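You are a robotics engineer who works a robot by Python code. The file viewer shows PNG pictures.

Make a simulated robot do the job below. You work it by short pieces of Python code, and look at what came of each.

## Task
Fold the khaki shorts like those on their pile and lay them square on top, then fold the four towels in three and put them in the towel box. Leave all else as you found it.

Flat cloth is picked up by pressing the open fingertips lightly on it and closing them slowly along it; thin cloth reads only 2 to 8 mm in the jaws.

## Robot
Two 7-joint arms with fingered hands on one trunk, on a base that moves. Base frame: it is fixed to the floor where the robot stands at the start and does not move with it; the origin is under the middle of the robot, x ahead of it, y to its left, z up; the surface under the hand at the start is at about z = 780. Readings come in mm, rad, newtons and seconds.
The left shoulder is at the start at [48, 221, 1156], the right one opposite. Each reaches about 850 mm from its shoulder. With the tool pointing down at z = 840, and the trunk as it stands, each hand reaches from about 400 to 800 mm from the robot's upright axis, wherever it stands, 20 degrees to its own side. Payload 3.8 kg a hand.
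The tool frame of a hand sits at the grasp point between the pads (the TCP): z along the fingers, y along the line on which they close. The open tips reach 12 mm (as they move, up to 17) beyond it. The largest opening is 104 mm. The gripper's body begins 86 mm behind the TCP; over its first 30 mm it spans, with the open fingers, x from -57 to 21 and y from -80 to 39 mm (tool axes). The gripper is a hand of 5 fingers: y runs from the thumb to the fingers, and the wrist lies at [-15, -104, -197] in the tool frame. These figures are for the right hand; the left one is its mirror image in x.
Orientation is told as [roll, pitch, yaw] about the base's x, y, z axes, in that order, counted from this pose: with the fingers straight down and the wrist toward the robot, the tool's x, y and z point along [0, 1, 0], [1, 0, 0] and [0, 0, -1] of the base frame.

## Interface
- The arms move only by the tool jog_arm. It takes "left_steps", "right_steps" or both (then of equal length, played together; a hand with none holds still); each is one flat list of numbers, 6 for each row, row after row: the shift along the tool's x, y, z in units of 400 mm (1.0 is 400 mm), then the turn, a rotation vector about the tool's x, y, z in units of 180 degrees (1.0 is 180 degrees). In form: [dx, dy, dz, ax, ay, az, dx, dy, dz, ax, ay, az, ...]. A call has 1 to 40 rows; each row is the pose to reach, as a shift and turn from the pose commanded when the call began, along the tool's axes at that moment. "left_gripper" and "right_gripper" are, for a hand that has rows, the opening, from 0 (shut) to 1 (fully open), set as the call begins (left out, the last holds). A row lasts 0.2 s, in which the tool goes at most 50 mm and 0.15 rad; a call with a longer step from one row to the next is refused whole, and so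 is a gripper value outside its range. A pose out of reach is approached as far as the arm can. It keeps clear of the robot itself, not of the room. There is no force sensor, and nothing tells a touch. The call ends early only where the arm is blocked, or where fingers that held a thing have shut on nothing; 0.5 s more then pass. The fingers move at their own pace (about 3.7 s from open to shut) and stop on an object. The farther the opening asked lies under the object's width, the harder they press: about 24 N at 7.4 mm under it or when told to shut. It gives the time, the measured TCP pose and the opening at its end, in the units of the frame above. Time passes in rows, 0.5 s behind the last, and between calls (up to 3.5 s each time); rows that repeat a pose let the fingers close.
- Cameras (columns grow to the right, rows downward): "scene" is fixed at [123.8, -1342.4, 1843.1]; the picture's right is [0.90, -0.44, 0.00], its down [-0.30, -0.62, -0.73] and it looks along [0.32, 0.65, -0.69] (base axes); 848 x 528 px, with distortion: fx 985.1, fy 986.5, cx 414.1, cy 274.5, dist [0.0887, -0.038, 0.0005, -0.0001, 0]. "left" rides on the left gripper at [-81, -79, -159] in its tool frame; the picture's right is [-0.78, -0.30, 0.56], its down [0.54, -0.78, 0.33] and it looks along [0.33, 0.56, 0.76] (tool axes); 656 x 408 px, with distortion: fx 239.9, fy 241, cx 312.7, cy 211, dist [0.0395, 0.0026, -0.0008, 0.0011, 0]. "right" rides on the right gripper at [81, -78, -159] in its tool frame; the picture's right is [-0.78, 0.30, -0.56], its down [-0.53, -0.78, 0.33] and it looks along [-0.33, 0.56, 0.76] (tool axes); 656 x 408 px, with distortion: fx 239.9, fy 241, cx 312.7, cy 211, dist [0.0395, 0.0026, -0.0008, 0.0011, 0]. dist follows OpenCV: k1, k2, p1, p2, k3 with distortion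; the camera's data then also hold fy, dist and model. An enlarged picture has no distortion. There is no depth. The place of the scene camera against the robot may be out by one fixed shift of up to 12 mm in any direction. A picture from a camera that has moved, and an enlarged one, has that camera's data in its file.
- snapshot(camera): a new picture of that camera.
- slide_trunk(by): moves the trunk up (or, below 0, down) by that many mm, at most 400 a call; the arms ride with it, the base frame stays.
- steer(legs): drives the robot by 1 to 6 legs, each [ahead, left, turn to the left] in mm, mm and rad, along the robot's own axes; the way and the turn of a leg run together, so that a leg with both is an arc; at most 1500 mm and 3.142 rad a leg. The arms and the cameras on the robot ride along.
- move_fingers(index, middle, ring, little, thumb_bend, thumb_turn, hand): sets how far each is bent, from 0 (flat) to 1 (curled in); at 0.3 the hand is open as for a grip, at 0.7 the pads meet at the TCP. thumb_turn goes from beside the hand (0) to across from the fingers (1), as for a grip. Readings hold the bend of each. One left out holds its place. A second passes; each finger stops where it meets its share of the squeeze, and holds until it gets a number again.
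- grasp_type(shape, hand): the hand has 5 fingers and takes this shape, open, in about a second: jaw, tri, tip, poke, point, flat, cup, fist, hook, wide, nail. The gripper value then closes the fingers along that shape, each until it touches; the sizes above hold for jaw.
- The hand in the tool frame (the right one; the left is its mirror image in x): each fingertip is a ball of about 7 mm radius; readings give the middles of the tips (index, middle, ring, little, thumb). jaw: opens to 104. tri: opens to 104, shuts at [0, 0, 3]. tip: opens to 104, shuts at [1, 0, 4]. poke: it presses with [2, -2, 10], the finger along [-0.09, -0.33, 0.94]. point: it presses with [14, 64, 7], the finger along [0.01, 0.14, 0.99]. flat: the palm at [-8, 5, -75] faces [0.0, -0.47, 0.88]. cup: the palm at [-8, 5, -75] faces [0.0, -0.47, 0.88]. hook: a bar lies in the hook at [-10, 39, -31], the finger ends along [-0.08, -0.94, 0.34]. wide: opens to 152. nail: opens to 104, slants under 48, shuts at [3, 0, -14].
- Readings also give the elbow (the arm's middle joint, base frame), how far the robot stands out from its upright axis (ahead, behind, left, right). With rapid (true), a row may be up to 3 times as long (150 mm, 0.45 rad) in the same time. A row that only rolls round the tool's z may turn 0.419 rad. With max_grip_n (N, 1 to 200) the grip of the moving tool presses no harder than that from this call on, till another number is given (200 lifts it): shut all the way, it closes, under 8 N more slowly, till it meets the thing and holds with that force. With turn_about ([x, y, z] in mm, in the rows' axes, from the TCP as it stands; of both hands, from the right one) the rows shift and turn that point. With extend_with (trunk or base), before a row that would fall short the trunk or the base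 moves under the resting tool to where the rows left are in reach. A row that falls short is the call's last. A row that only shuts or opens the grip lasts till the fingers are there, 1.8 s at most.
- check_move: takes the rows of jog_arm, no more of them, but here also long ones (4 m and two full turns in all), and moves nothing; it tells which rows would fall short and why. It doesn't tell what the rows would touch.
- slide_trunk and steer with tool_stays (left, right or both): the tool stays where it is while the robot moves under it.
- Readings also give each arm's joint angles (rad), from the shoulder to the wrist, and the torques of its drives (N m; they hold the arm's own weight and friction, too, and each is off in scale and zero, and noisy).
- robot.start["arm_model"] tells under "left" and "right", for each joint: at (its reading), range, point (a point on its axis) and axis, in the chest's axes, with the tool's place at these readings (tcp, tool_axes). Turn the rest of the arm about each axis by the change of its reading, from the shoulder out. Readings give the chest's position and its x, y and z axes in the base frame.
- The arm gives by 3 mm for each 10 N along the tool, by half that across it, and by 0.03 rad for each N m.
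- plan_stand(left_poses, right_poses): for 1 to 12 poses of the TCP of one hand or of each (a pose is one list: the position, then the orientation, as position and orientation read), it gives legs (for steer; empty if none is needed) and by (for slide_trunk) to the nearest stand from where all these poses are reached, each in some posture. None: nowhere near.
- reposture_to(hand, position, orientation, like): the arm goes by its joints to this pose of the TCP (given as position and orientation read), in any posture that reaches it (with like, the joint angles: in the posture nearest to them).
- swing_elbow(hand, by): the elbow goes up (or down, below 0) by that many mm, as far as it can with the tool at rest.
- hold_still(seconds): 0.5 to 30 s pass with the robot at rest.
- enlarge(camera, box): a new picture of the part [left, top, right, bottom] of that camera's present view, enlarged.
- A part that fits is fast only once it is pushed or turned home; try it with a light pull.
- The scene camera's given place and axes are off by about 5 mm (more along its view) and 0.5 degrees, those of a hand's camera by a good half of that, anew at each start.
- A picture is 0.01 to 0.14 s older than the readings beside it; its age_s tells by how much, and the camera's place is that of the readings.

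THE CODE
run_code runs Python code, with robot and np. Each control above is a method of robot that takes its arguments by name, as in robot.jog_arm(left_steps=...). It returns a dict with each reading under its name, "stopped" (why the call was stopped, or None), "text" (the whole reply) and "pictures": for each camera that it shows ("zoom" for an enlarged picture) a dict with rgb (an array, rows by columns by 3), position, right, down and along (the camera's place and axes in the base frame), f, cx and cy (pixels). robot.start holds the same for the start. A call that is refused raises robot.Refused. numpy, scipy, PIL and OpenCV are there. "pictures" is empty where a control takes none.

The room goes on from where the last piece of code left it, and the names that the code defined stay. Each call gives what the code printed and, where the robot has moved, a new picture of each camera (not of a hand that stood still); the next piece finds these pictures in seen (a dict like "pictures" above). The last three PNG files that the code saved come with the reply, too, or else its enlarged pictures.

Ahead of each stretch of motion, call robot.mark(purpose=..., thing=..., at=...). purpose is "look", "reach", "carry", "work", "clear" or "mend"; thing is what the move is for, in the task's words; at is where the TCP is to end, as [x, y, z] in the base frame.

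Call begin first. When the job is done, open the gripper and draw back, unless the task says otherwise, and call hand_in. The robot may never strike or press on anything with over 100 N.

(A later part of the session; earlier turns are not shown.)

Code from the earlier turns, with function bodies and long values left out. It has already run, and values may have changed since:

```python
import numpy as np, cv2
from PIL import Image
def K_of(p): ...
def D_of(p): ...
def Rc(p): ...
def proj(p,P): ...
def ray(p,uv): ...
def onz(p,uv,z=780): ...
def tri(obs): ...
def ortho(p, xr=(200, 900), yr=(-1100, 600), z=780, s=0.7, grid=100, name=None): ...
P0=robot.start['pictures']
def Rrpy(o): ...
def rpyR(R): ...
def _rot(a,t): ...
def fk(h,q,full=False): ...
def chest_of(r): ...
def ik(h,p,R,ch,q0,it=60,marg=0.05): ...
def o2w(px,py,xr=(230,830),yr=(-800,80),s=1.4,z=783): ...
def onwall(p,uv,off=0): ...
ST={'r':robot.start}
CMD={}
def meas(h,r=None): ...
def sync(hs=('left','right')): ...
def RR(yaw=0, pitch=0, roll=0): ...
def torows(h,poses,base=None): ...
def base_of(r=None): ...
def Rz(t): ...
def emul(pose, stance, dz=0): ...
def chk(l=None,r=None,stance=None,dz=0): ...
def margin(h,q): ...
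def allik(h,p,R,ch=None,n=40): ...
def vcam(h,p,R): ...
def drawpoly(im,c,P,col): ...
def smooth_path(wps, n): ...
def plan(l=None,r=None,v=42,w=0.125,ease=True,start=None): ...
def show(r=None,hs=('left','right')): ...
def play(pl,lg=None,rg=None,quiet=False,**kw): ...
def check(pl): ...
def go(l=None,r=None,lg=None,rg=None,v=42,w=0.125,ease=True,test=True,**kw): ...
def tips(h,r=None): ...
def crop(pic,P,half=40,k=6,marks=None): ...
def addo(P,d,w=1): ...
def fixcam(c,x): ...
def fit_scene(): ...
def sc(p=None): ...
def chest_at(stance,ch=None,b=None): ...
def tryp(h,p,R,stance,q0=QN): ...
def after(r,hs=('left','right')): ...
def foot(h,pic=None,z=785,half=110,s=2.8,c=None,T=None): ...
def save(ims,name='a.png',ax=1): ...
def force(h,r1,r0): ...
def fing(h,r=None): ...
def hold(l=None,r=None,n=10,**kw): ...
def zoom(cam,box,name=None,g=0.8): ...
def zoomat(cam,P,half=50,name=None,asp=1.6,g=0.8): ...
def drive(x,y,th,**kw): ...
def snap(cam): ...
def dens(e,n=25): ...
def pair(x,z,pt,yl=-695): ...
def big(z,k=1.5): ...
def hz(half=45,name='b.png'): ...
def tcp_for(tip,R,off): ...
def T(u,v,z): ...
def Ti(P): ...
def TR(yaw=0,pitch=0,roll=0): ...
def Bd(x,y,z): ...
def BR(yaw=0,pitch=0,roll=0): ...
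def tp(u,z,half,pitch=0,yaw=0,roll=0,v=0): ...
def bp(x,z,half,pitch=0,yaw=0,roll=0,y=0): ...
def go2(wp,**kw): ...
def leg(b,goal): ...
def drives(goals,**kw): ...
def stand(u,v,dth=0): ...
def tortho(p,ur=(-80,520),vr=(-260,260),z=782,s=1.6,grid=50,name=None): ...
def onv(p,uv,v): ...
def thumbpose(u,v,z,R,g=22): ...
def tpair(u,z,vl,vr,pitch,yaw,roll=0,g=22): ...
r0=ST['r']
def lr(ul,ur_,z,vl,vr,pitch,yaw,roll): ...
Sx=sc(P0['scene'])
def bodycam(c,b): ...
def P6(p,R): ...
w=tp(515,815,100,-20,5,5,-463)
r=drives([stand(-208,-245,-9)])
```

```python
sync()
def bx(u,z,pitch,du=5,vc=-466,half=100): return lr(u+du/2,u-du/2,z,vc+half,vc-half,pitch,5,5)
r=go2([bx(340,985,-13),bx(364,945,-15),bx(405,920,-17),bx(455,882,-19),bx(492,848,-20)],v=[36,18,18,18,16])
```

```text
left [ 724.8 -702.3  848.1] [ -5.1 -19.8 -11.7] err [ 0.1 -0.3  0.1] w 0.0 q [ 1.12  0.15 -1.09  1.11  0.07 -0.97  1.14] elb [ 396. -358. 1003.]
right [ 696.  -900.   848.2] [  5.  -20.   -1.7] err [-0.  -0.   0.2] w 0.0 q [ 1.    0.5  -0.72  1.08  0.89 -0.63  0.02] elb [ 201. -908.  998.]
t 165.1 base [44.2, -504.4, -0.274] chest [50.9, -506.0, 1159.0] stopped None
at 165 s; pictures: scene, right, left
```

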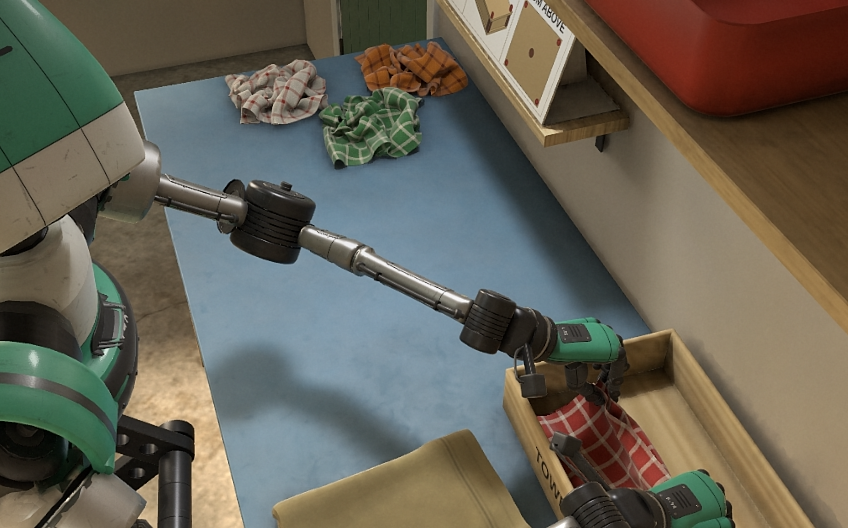

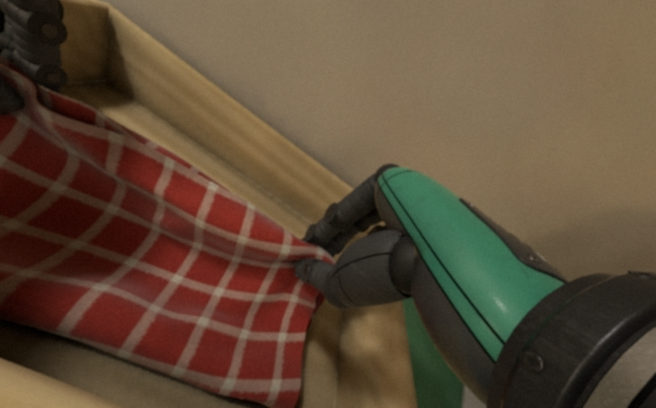

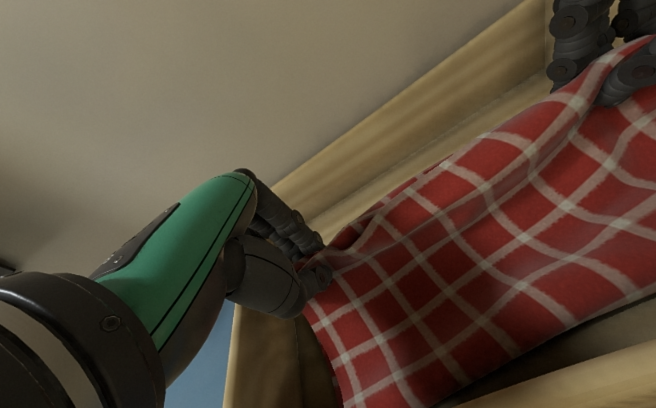

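```python
r=go2([bx(510,828,-17),bx(522,814,-14)],v=12)
robot.mark(purpose='clear',thing='red towel in the box',at=T(330,-400,980).round().tolist())
w=bx(530,818,-15)
r=hold(l=w[0],r=w[1],n=5,lg=0.4,rg=0.4,quiet=True)
r=go2([bx(528,860,-17),bx(470,930,-14,half=115),bx(390,970,-6,half=140,vc=-440)],v=[16,30,36],lg=0.4,rg=0.4)
```

```text
left [ 754.3 -705.6  814.2] [ -5.  -14.2 -11.9] err [-0.2 -0.1  0.2] w 0.0 q [ 1.2  -0.   -1.06  0.72  0.21 -0.8   1.01] elb [ 395. -403. 1025.]
right [ 725.3 -904.   813.8] [  4.9 -14.1  -1.8] err [-0.5 -0.5 -0.2] w 0.0 q [ 1.18  0.29 -0.74  0.61  1.04 -0.61 -0.25] elb [ 257. -863. 1029.]
t 166.8 base [44.2, -504.4, -0.274] chest [50.8, -506.1, 1159.0] stopped None
left [ 631.2 -624.9  969.8] [ -4.8  -6.  -11.7] err [-0.  -0.5 -0.2] w 42.1 q [ 1.18  0.42 -0.93  1.72  0.48 -1.55  1.01] elb [ 415. -281. 1029.]
right [ 591.8 -902.3  969.8] [ 4.9 -6.3 -1.8] err [-1.3 -0.5 -0.2] w 41.0 q [ 1.09  0.8  -0.69  1.57  1.01 -1.19  0.27] elb [ 156. -970. 1046.]
t 170.5 base [44.2, -504.4, -0.274] chest [51.1, -506.6, 1158.5] stopped None
at 170 s; pictures: scene, right, left
```

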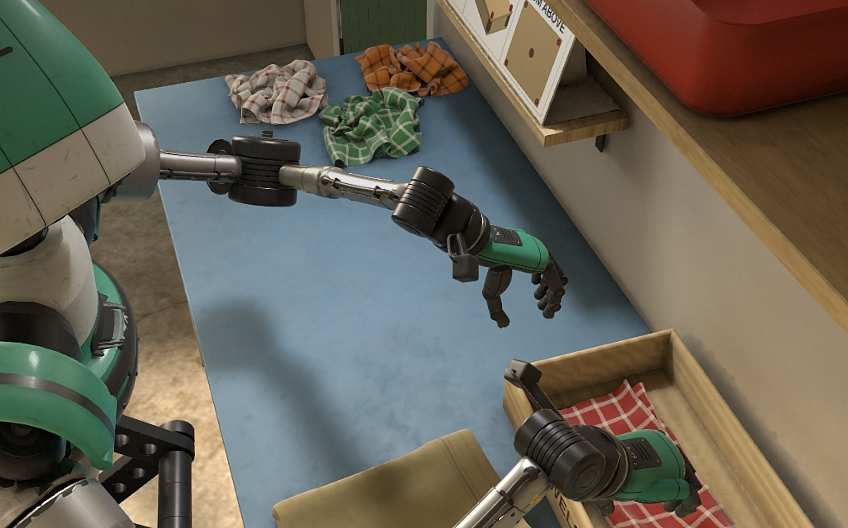

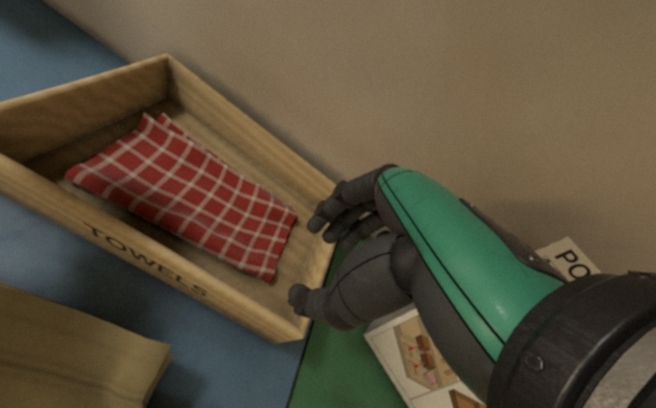

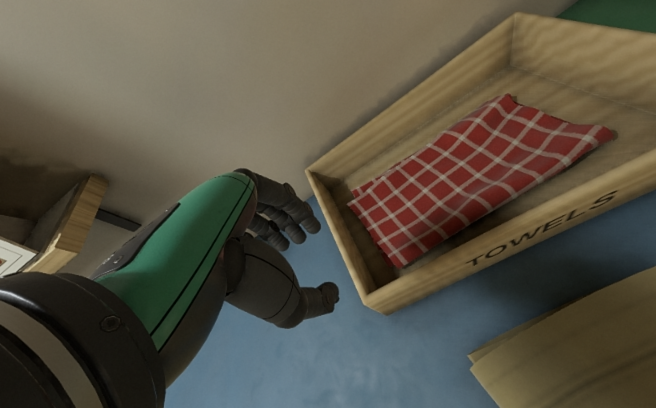

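```python
z=zoom('left',[330,70,640,290]);Image.fromarray(big(z,2)).save('a.png')
z=zoom('left',[450,260,656,408]);z2=zoom('right',[0,270,210,408]);save([z['g'],z2['g']],'b.png')
save([tortho(seen['left'],ur=(350,650),vr=(-660,-270),z=798,s=1.7,grid=50),tortho(seen['right'],ur=(350,650),vr=(-660,-270),z=798,s=1.7,grid=50)],'c.png')
```

```text
at 170 s; pictures: a.png, b.png, c.png
```

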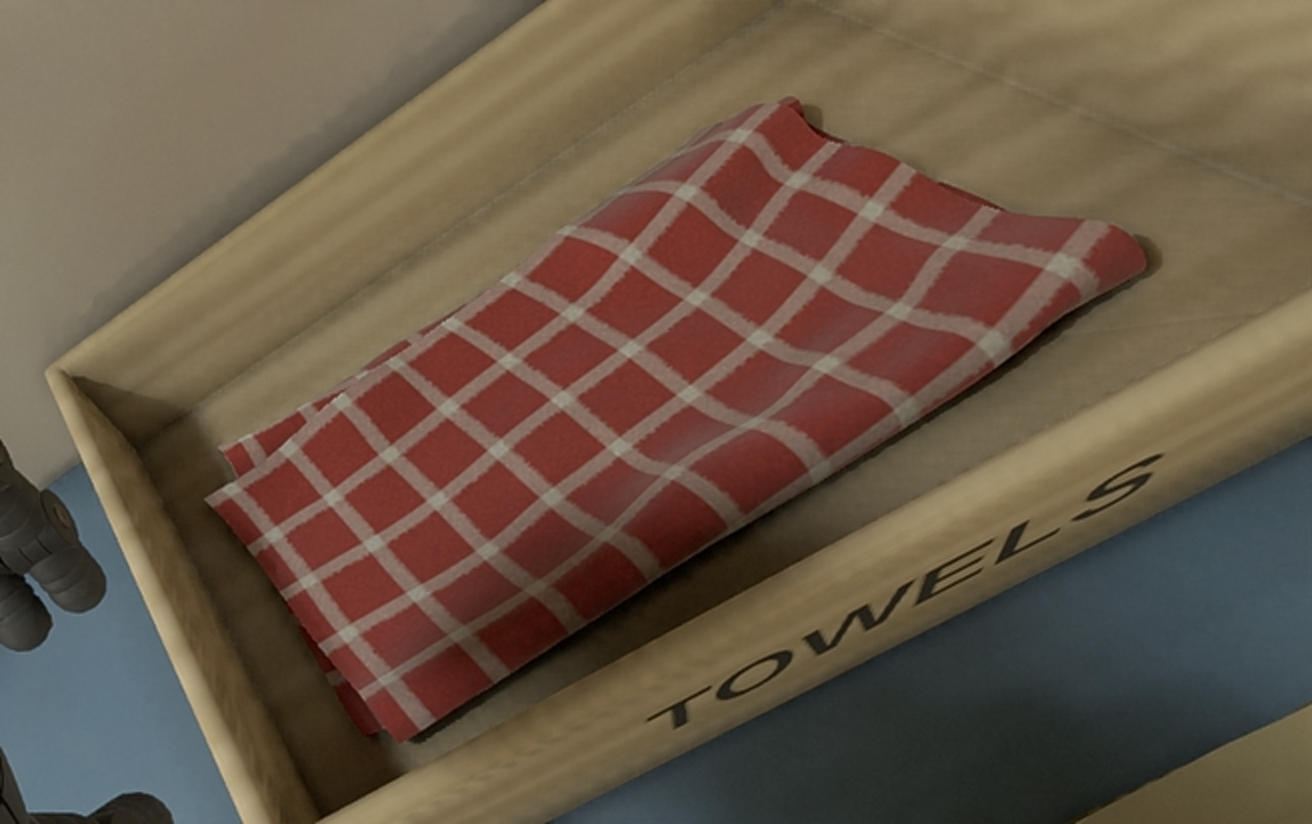

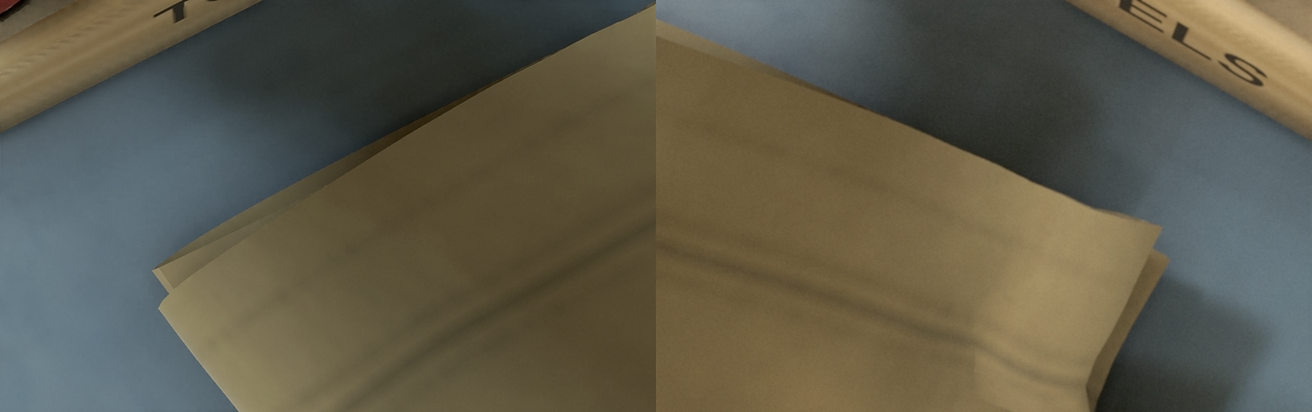

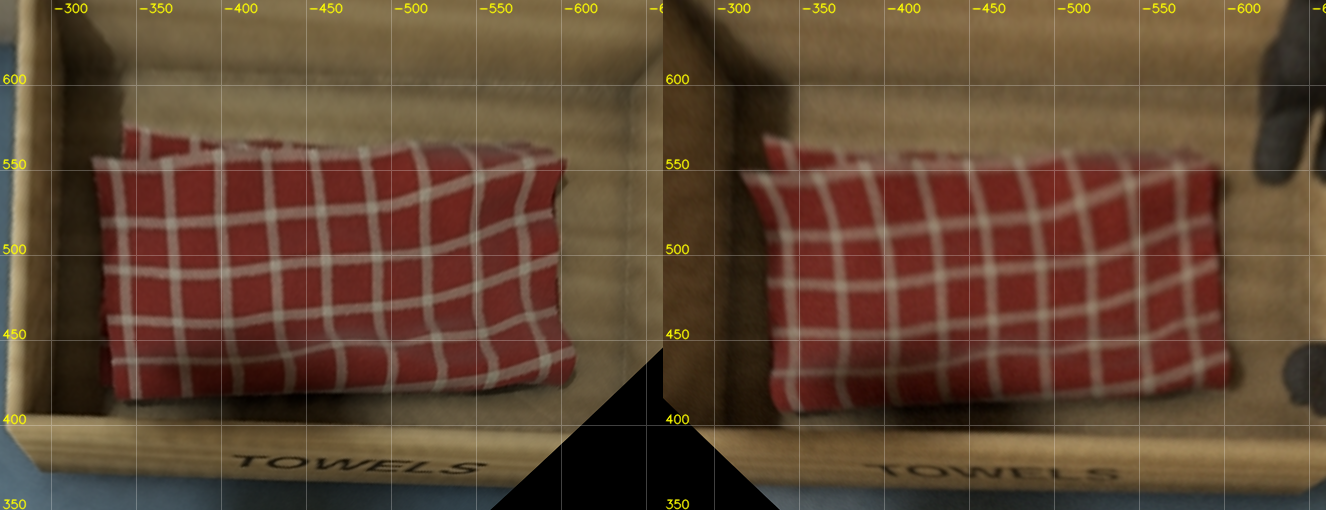

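```python
robot.mark(purpose='reach',thing='green towel, near corners',at=[620,0,800])
r=drives([stand(-290,380,0)])
r=go(l=[(T(290,530,900),TR(-30,-3,-8))],r=[(T(280,262,885),TR(20,-3,8))],lg=0.3,rg=0.3,v=36);sync()
```

```text
asked [ 3.40340e+01  1.31664e+02 -1.19000e-01] got [38.1, 132.0, -0.117] None t 174.9
left [625.8 213.2 900.7] [ -7.8  -2.9 -36.6] err [-1.9  1.3  0.7] w 32.8 q [ 0.96  0.79 -0.77  1.7   1.12 -1.12  0.16] elb [ 308.  516. 1020.]
right [585.4 -52.5 884.3] [ 8.1 -3.4 13.3] err [-0.7  0.5 -0.7] w 32.0 q [ 0.9   0.72 -0.79  1.79  0.86 -1.14  0.46] elb [ 210. -291. 1000.]
t 177.0 base [38.2, 132.0, -0.117] chest [44.3, 130.5, 1158.3] stopped None
at 177 s; pictures: scene, right, left
```

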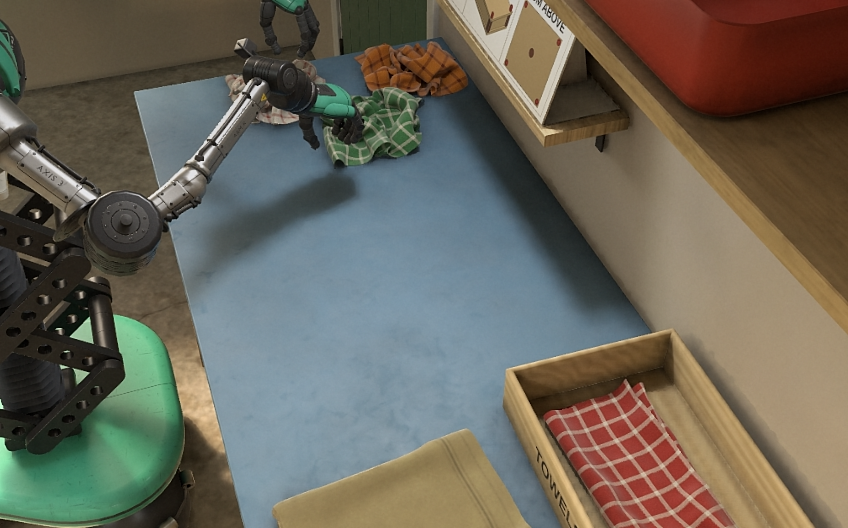

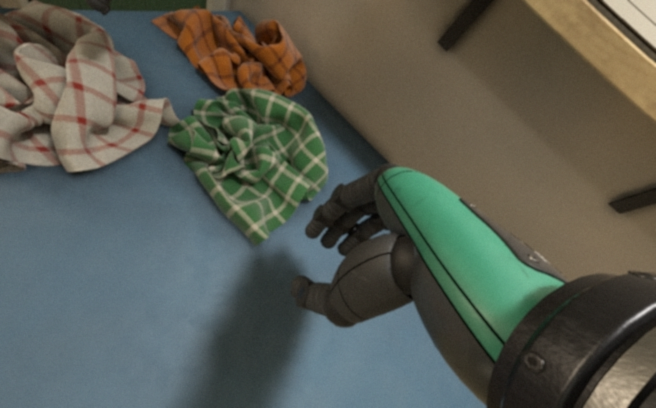

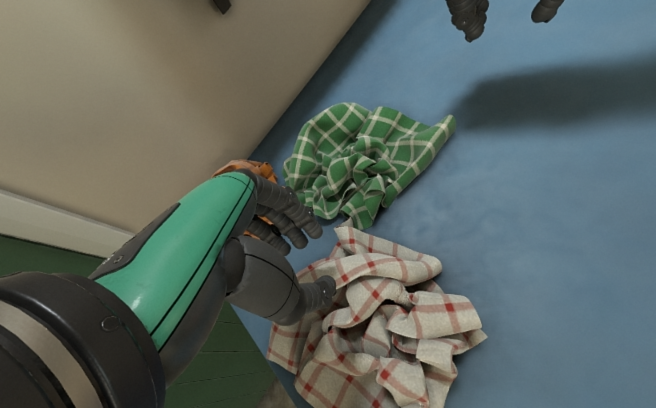

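```python
PG=dict(seen)
g1=zoom('left',[315,165,415,245]);Image.fromarray(big(g1,2)).save('a.png')
g2=zoom('right',[145,95,245,185]);Image.fromarray(big(g2,2)).save('b.png')
g3=zoom('right',[215,185,305,250]);g4=zoom('left',[395,100,470,165]);save([g3['g'],g4['g']],'c.png')
```

```text
at 177 s; pictures: a.png, b.png, c.png
```

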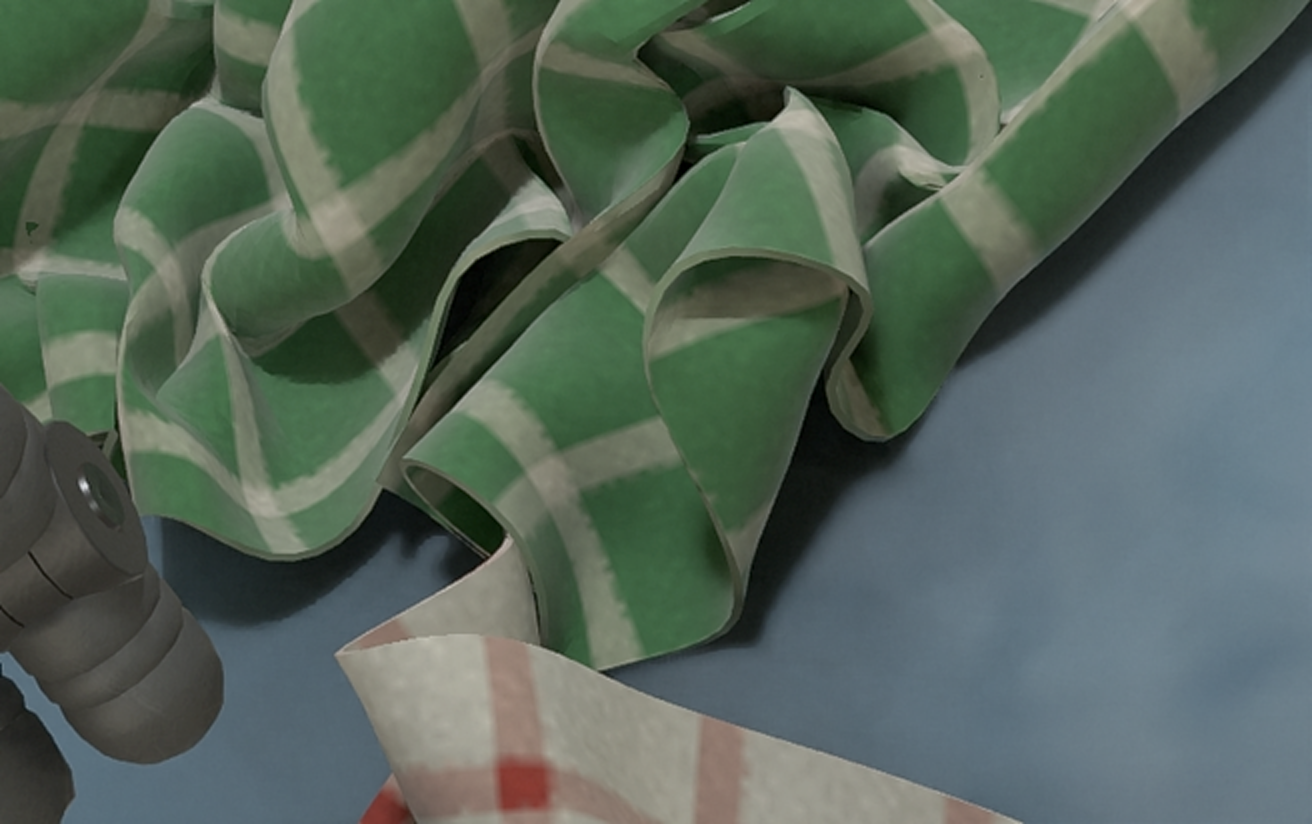

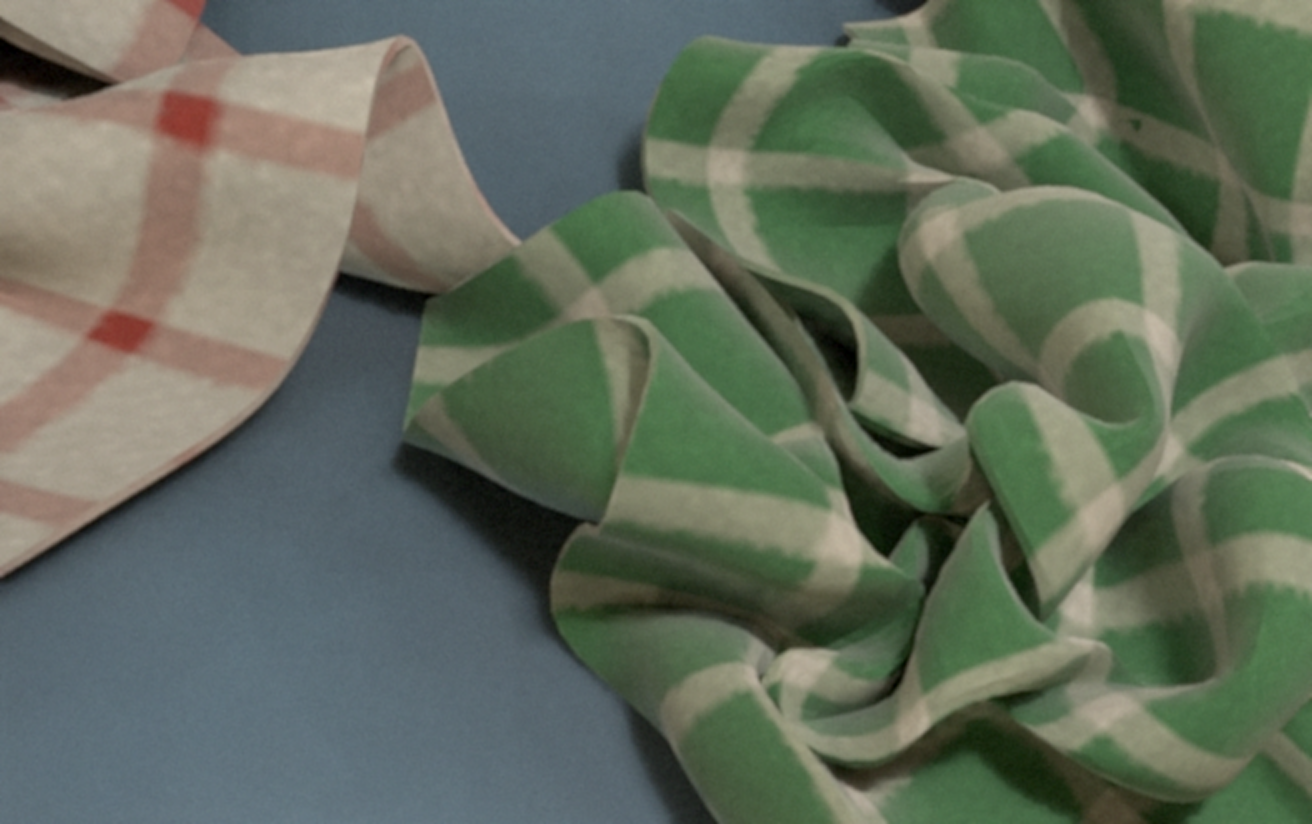

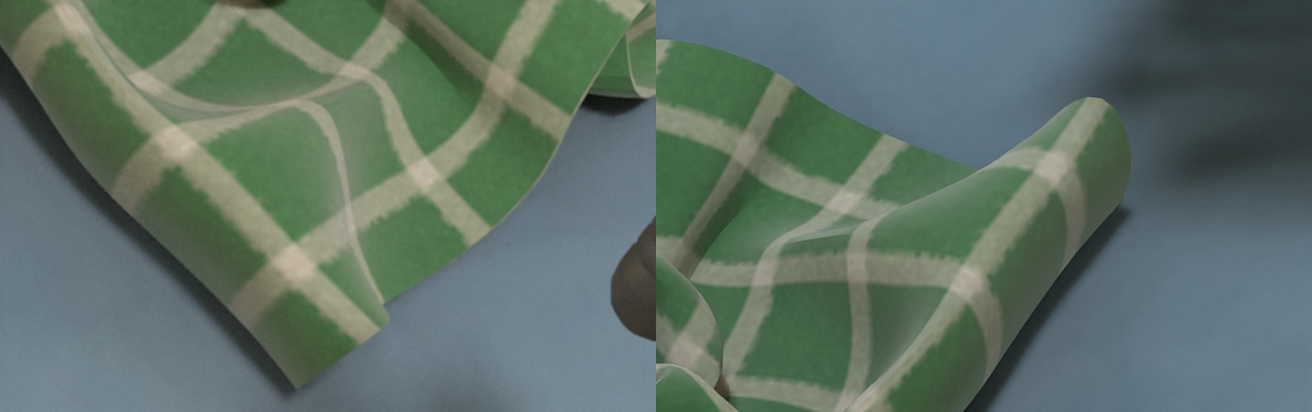

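```python
def TT(obs):
    X,e=tri(obs);return Ti(X)[0].round(1).tolist(),np.round(e,1).tolist()
zS=sc(zoom('scene',[315,135,375,175]));Image.fromarray(zS['g']).save('a.png')
print('G1 tip',TT([(g3,[297,388]),(g4,[466,205])]))
print('mouth stripe',TT([(g3,[372,335]),(g4,[440,100])]))
print('cross1',TT([(g3,[292,265]),(g4,[395,160])]))
print('cross2',TT([(g3,[175,143]),(g4,[312,280])]))
print('far foot',TT([(g3,[480,238]),(g4,[237,138])]))
print('F1',TT([(g2,np.array([403,440])/2),(g1,np.array([735,625])/2)]))
print('G4 cross',TT([(g2,np.array([590,305])/2),(g1,np.array([545,470])/2)]))
print('G4 ridge',TT([(g2,np.array([630,193])/2),(g1,np.array([410,460])/2)]))
print('P',TT([(g2,np.array([640,318])/2),(g1,np.array([720,252])/2)]))
print('G4',Ti(onz(g2,np.array([428,297])/2,788)).round())
```

```text
G1 tip ([301.2, 303.4, 783.4], [2.1, 2.1])
mouth stripe ([307.6, 299.9, 807.0], [2.4, 2.4])
cross1 ([305.5, 318.0, 810.0], [3.3, 3.3])
cross2 ([305.7, 347.3, 809.7], [2.8, 2.8])
far foot ([352.2, 300.8, 785.6], [2.8, 2.8])
F1 ([314.8, 462.9, 786.2], [3.4, 3.4])
G4 cross ([339.9, 460.9, 801.7], [3.7, 3.7])
G4 ridge ([352.5, 469.7, 808.3], [3.7, 3.7])
P ([322.7, 436.1, 830.8], [1.8, 1.8])
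G4 [[327. 479. 788.]]
at 177 s; pictures: a.png
```

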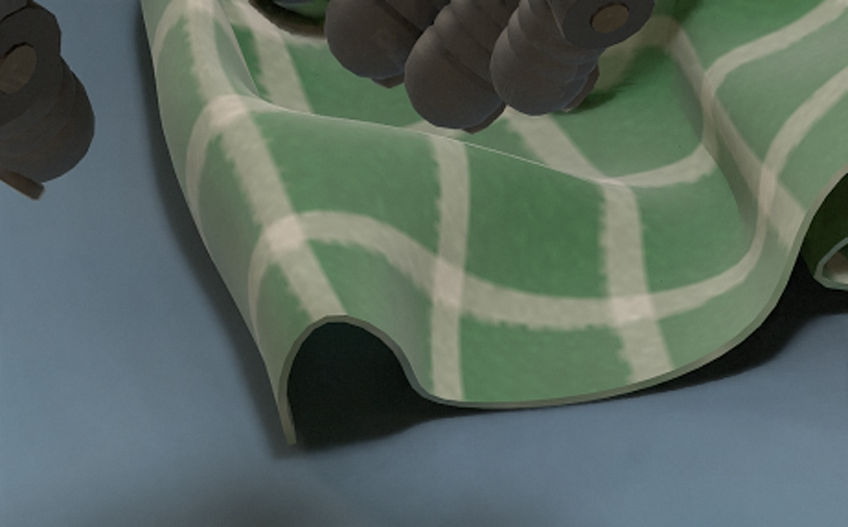

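```python
RRt=TR(72,-45,0)
r0=ST['r']
r=go(r=[thumbpose(305,262,830,TR(55,-30,0)),thumbpose(311,280,794,RRt),thumbpose(312,292,792,RRt)],v=[30,20,10])
print(Ti(tips('right')).round(1))
seen['right']=snap('right');seen['scene']=robot.snapshot(camera='scene')['pictures']['scene']
save([zoomat('right',meas('right')[0],50)['g'],zoomat('scene',meas('right')[0],32)['g']],'a.png')
```

```text
right [625.9 -15.1 810.1] [  0.3 -44.9  64.9] err [-1.1 -0.3  0.4] w 32.0 q [ 0.76  0.37 -0.5   0.95  2.06 -1.1  -1.65] elb [ 228. -208.  945.]
t 179.7 base [38.1, 132.0, -0.117] chest [44.2, 130.6, 1158.4] stopped None
[[316.2 324.  823.3]
 [332.  318.7 823.7]
 [346.1 311.6 826. ]
 [359.2 298.9 835.9]
 [310.2 290.8 791.4]]
at 180 s; pictures: scene, right, a.png
```

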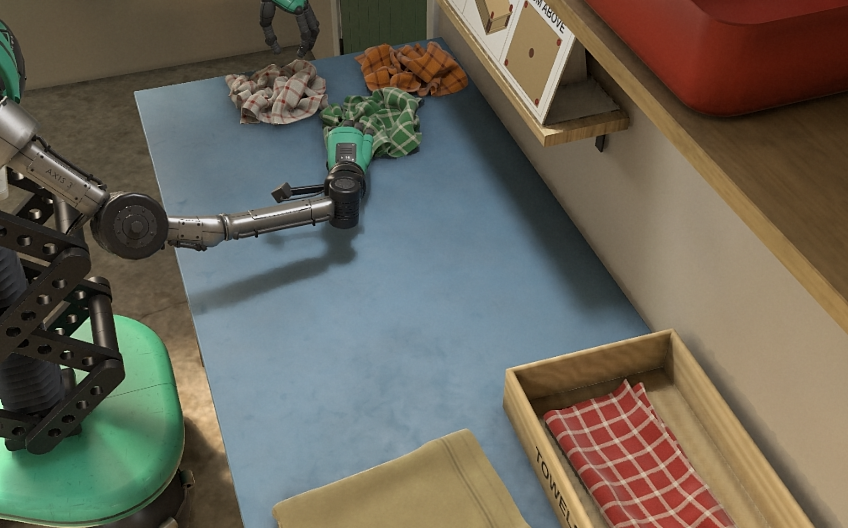

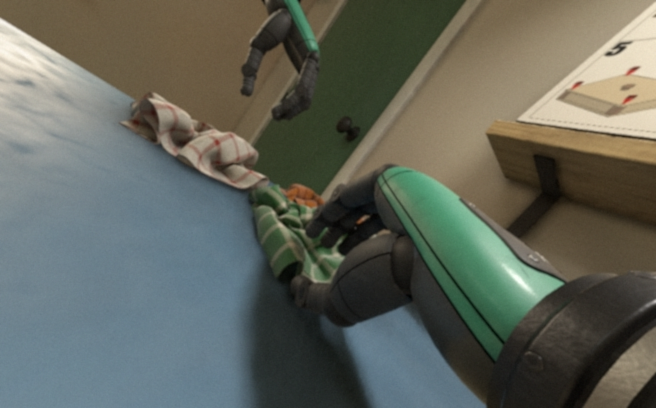

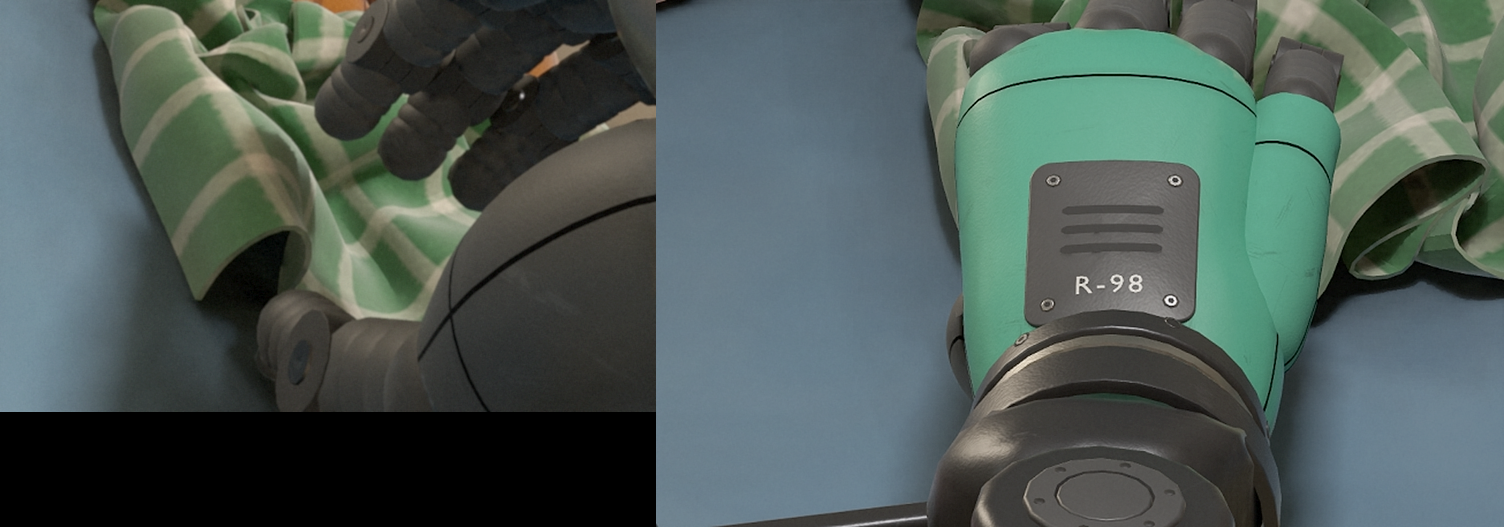

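```python
show()
```

```text
left [625.8 213.4 900.8] [ -7.8  -2.9 -36.6] err [0.  0.2 0.1] w 32.8 q [ 0.96  0.79 -0.77  1.7   1.12 -1.12  0.16] elb [ 308.  516. 1020.]
right [625.9 -15.1 810.1] [  0.3 -44.9  64.9] err [-1.1 -0.3  0.4] w 32.0 q [ 0.76  0.37 -0.5   0.95  2.06 -1.1  -1.65] elb [ 228. -208.  945.]
t 179.7 base [38.1, 132.0, -0.117] chest [44.2, 130.6, 1158.4] stopped None
at 180 s; pictures: none, as the robot has not moved
```

```python
S=snap('scene'); 
for h in ('left','right'): seen[h]=snap(h)
Image.fromarray(S['rgb']).save('s.png')
z=zoomat('scene',T(400,430,790),70,'a.png')
save([seen['left']['rgb'],seen['right']['rgb']],'b.png')
```

```text
at 180 s; pictures: s.png, a.png, b.png
```

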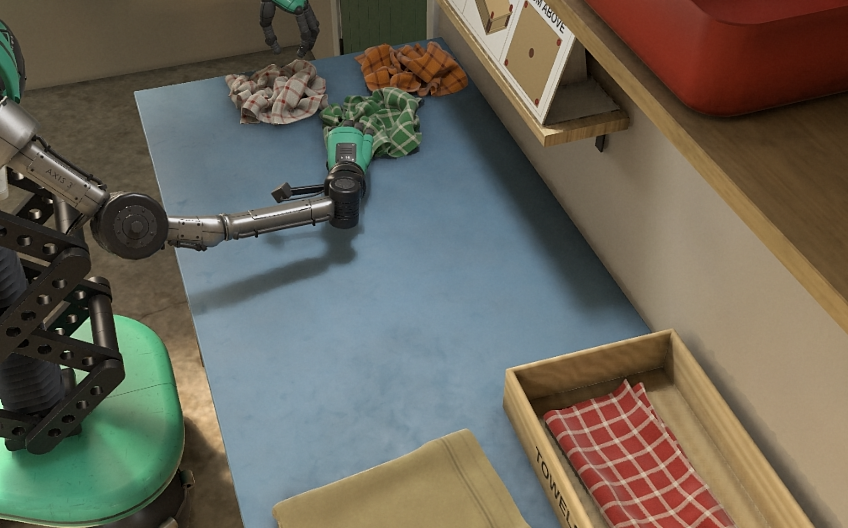

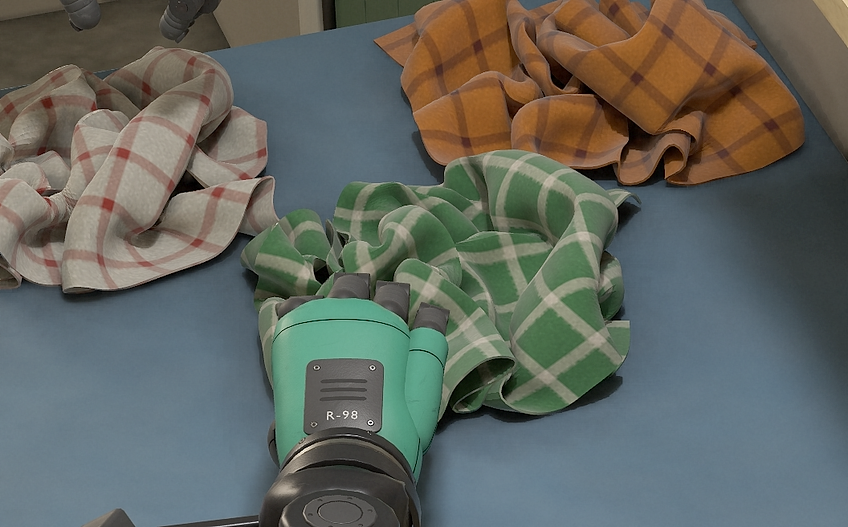

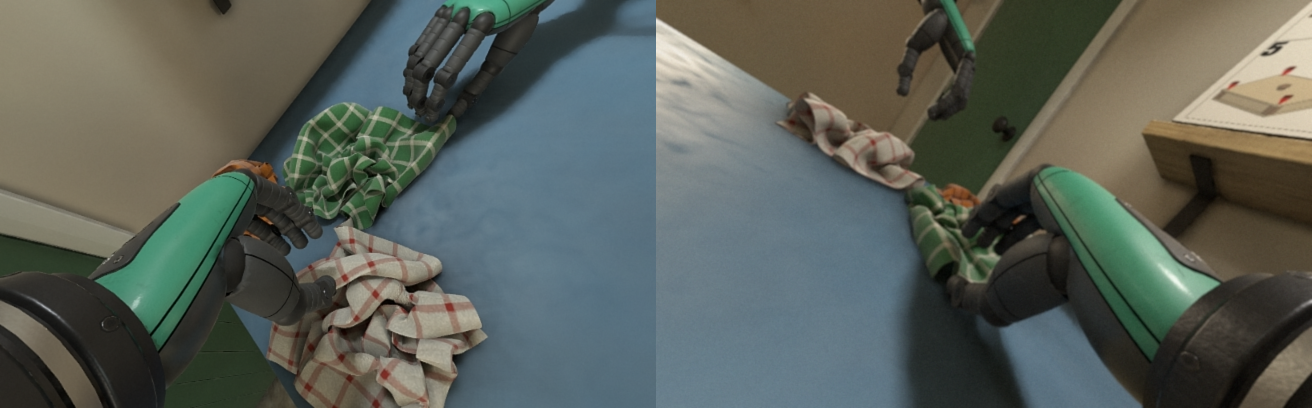

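```python
robot.mark(purpose='reach',thing='green towel',at=list(thumbpose(310,313,792,RRt)[0]))
r0=ST['r']
go(r=[thumbpose(310,313,792,RRt)],v=12)
print(Ti(tips('right')).round(1))
for h in ('left','right'): seen[h]=snap(h)
P=T(310,313,800)
save([zoomat('left',P,35)['g'],zoomat('right',P,45)['g']],'b.png')
```

```text
right [626.6   6.2 809.8] [  0.4 -44.8  64.9] err [-0.9 -0.1  0.1] w 32.0 q [ 0.76  0.36 -0.55  0.98  2.07 -1.04 -1.63] elb [ 228. -204.  943.]
t 180.5 base [38.2, 132.0, -0.117] chest [44.2, 130.7, 1158.8] stopped None
[[314.4 345.3 823. ]
 [330.2 340.  823.3]
 [344.3 332.9 825.7]
 [357.4 320.3 835.6]
 [308.3 312.  791.1]]
at 181 s; pictures: scene, right, b.png
```

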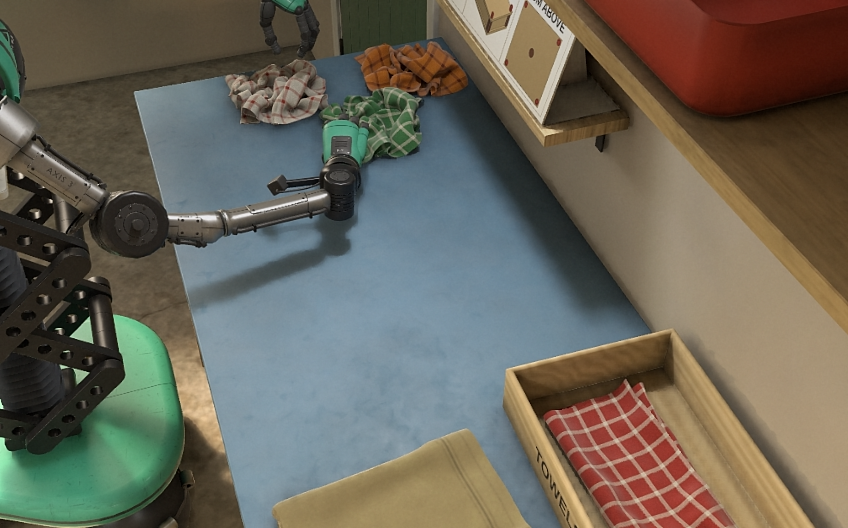

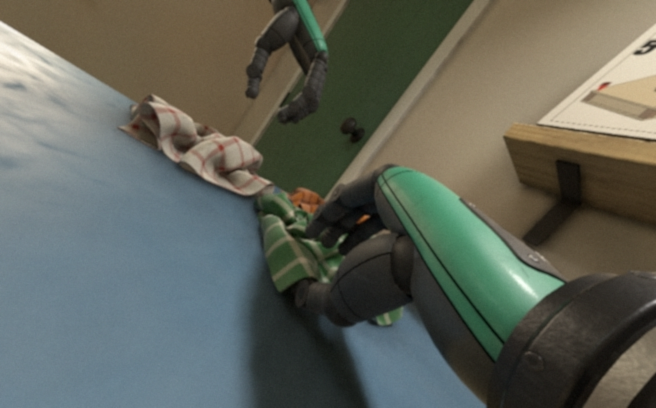

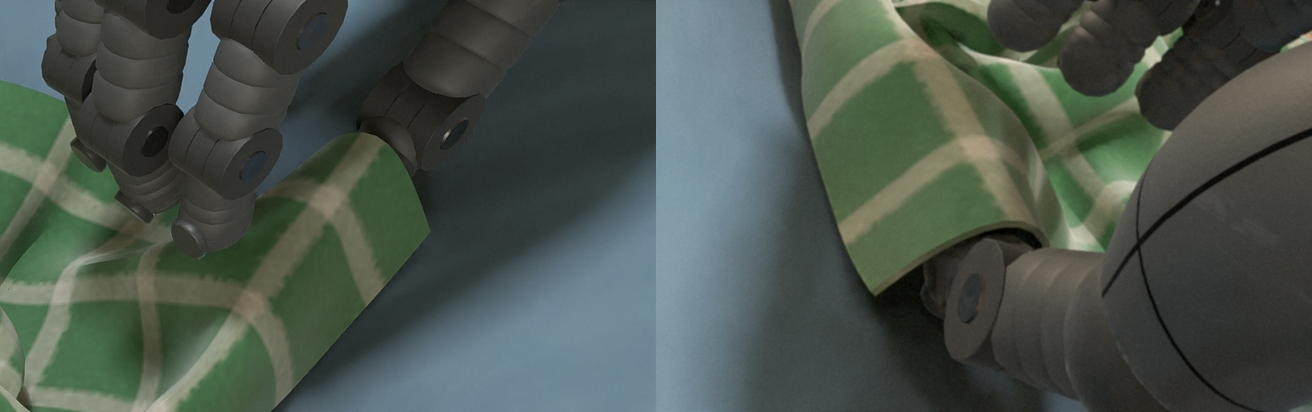

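```python
p,R=CMD['right']
hold(r=(p+np.array([0,-3,-2]),R),n=7,rg=0)
print(fing('right'))
print(Ti(tips('right')).round(1))
for h in ('left','right'): seen[h]=snap(h)
P=meas('right')[0]
save([zoomat('left',P,35)['g'],zoomat('right',P,45)['g']],'b.png')
```

```text
right [626.9   2.9 807.6] [  0.4 -44.8  64.8] err [-0.6 -0.4 -0.1] w 0.0 q [ 0.76  0.36 -0.54  0.96  2.07 -1.05 -1.64] elb [ 229. -204.  944.]
t 182.4 base [38.2, 132.0, -0.117] chest [44.2, 130.6, 1158.8] stopped None
  right w 0.0 bend [0.69, 0.71, 0.72, 0.72, 0.7, 1.0] tips [[8, 3, 4], [-12, 0, 4], [-28, 0, 2], [-43, 0, -12], [0, -8, 5]]
None
[[308.4 329.5 806.6]
 [326.  321.7 804.8]
 [341.  314.4 806.2]
 [352.2 301.6 816. ]
 [312.9 319.8 798.3]]
at 183 s; pictures: scene, right, b.png
```

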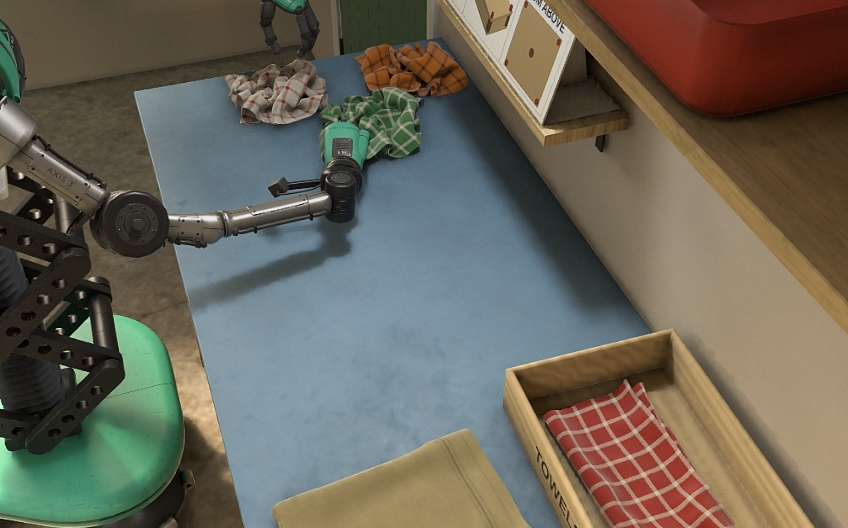

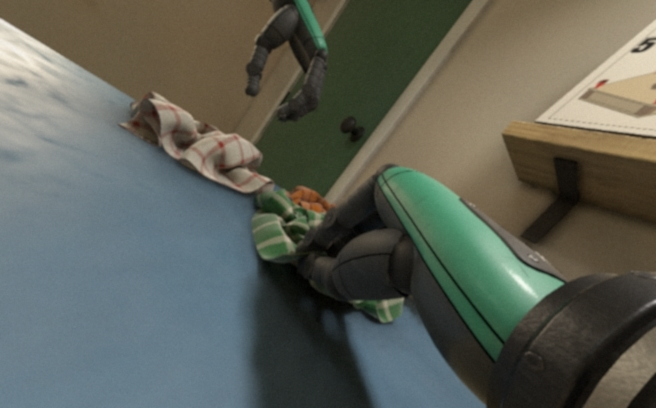

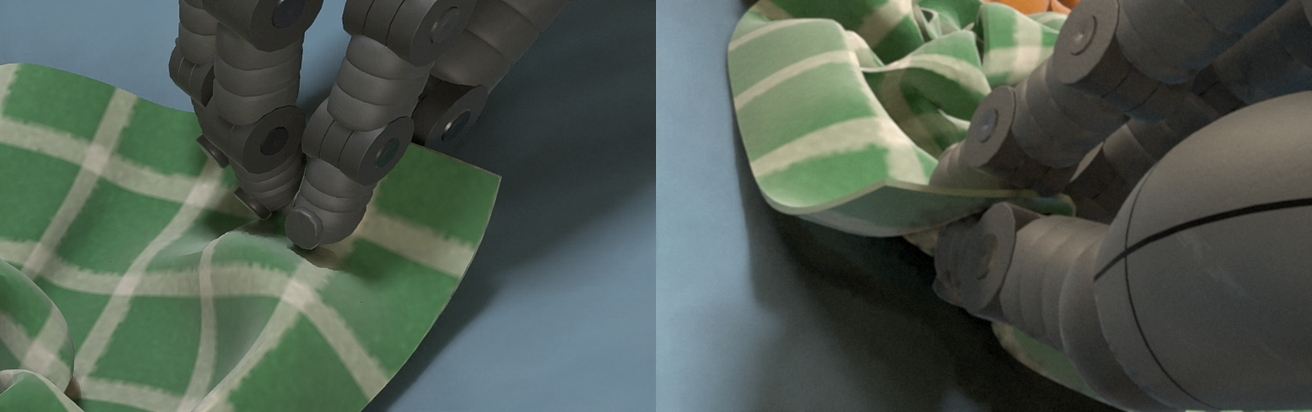

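```python
wp=[(T(300,300,870),TR(66,-42,5)),(T(250,230,1020),TR(40,-32,28)),(T(205,190,1140),TR(15,-25,48))]
pl=plan(r=wp,v=36)
print(len(pl['right']))
print(robot.check_move(right_steps=torows('right',pl['right']))['text'])
```

```text
12
every row is in reach
right fingertips at the last pose, as now bent (base frame): [[506.0, -107.0, 1143.0], [508.0, -117.0, 1132.0], [515.0, -131.0, 1121.0], [520.0, -151.0, 1120.0], [498.0, -113.0, 1137.0]]
at 183 s; pictures: scene
```

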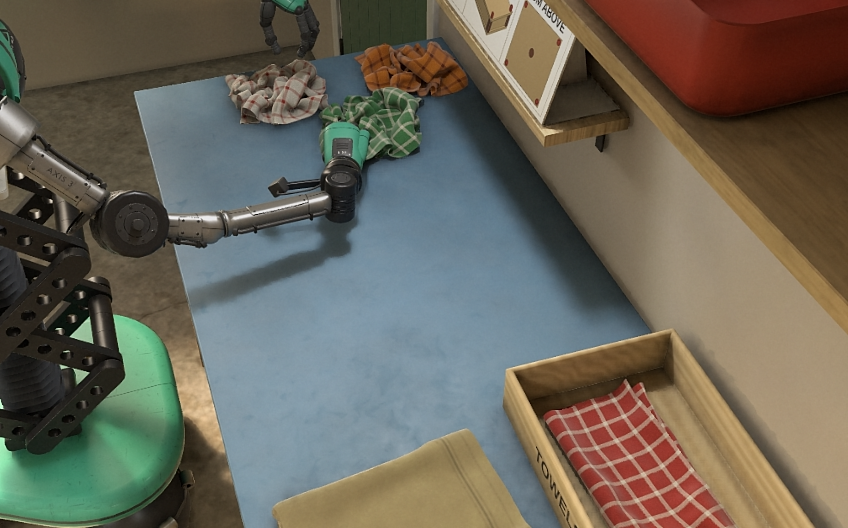

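```python
robot.mark(purpose='work',thing='green towel',at=list(wp[-1][0]))
go(r=wp,v=36)
robot.hold_still(seconds=0.5) if False else None
S=snap('scene'); seen['left']=snap('left')
z=zoomat('scene',T(250,250,950),150,'a.png')
Image.fromarray(seen['left']['rgb']).save('b.png')
```

```text
right [ 503.4 -113.9 1140.6] [ 47.7 -25.    8.6] err [0.3 1.7 0.6] w 0.0 q [ 0.7   1.37 -0.32  2.01  2.19 -0.67  0.1 ] elb [  81. -383. 1111.]
t 185.9 base [38.1, 132.0, -0.117] chest [44.4, 130.5, 1158.0] stopped None
at 186 s; pictures: scene, right, a.png, b.png
```

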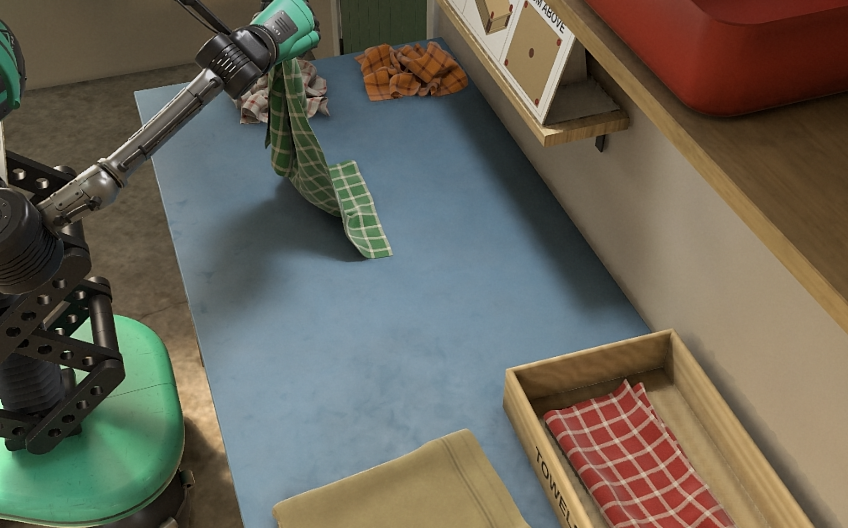

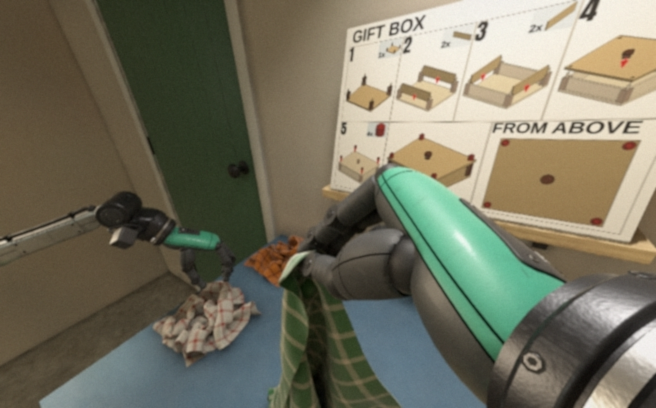

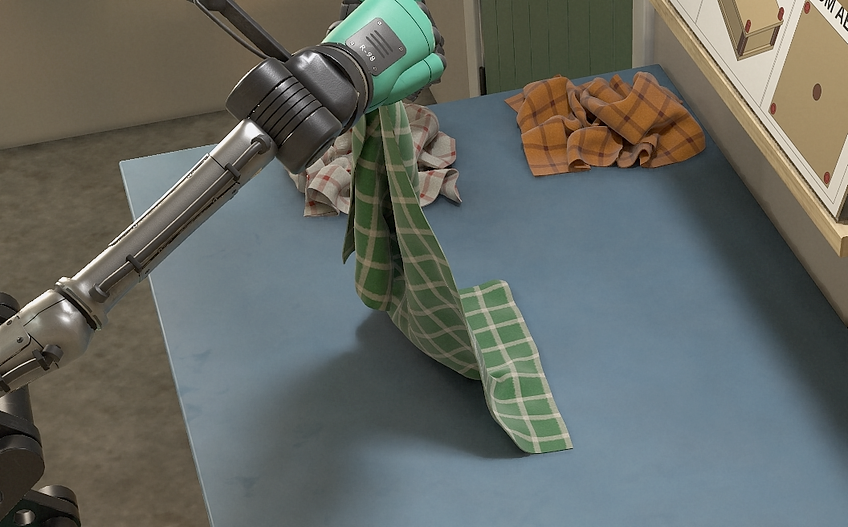

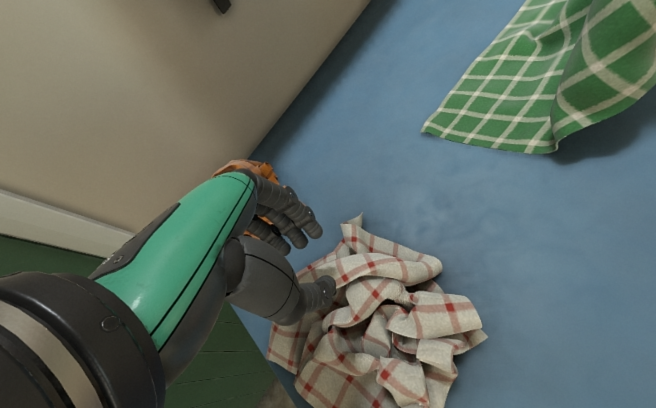

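```python
z1=z
z2=zoom('scene',[235,90,355,190],'a.png',g=0.7)
seen['right']=snap('right')
zr=zoom('right',[200,220,480,408],'b.png',g=0.7)
for zz in (860,880,900,920): print(zz,Ti(onz(sc(z1),[[343,263]],zz)).round(), np.linalg.norm(onz(sc(z1),[[343,263]],zz)-meas('right')[0]).round())
print(Ti(onz(sc(z1),[[573,448],[505,280]],782)).round())
```

```text
860 [[176. 297. 860.]] 301.0
880 [[172. 269. 880.]] 274.0
900 [[168. 242. 900.]] 249.0
920 [[164. 214. 920.]] 225.0
[[327.  55. 782.]
 [341. 321. 782.]]
at 190 s; pictures: a.png, b.png
```

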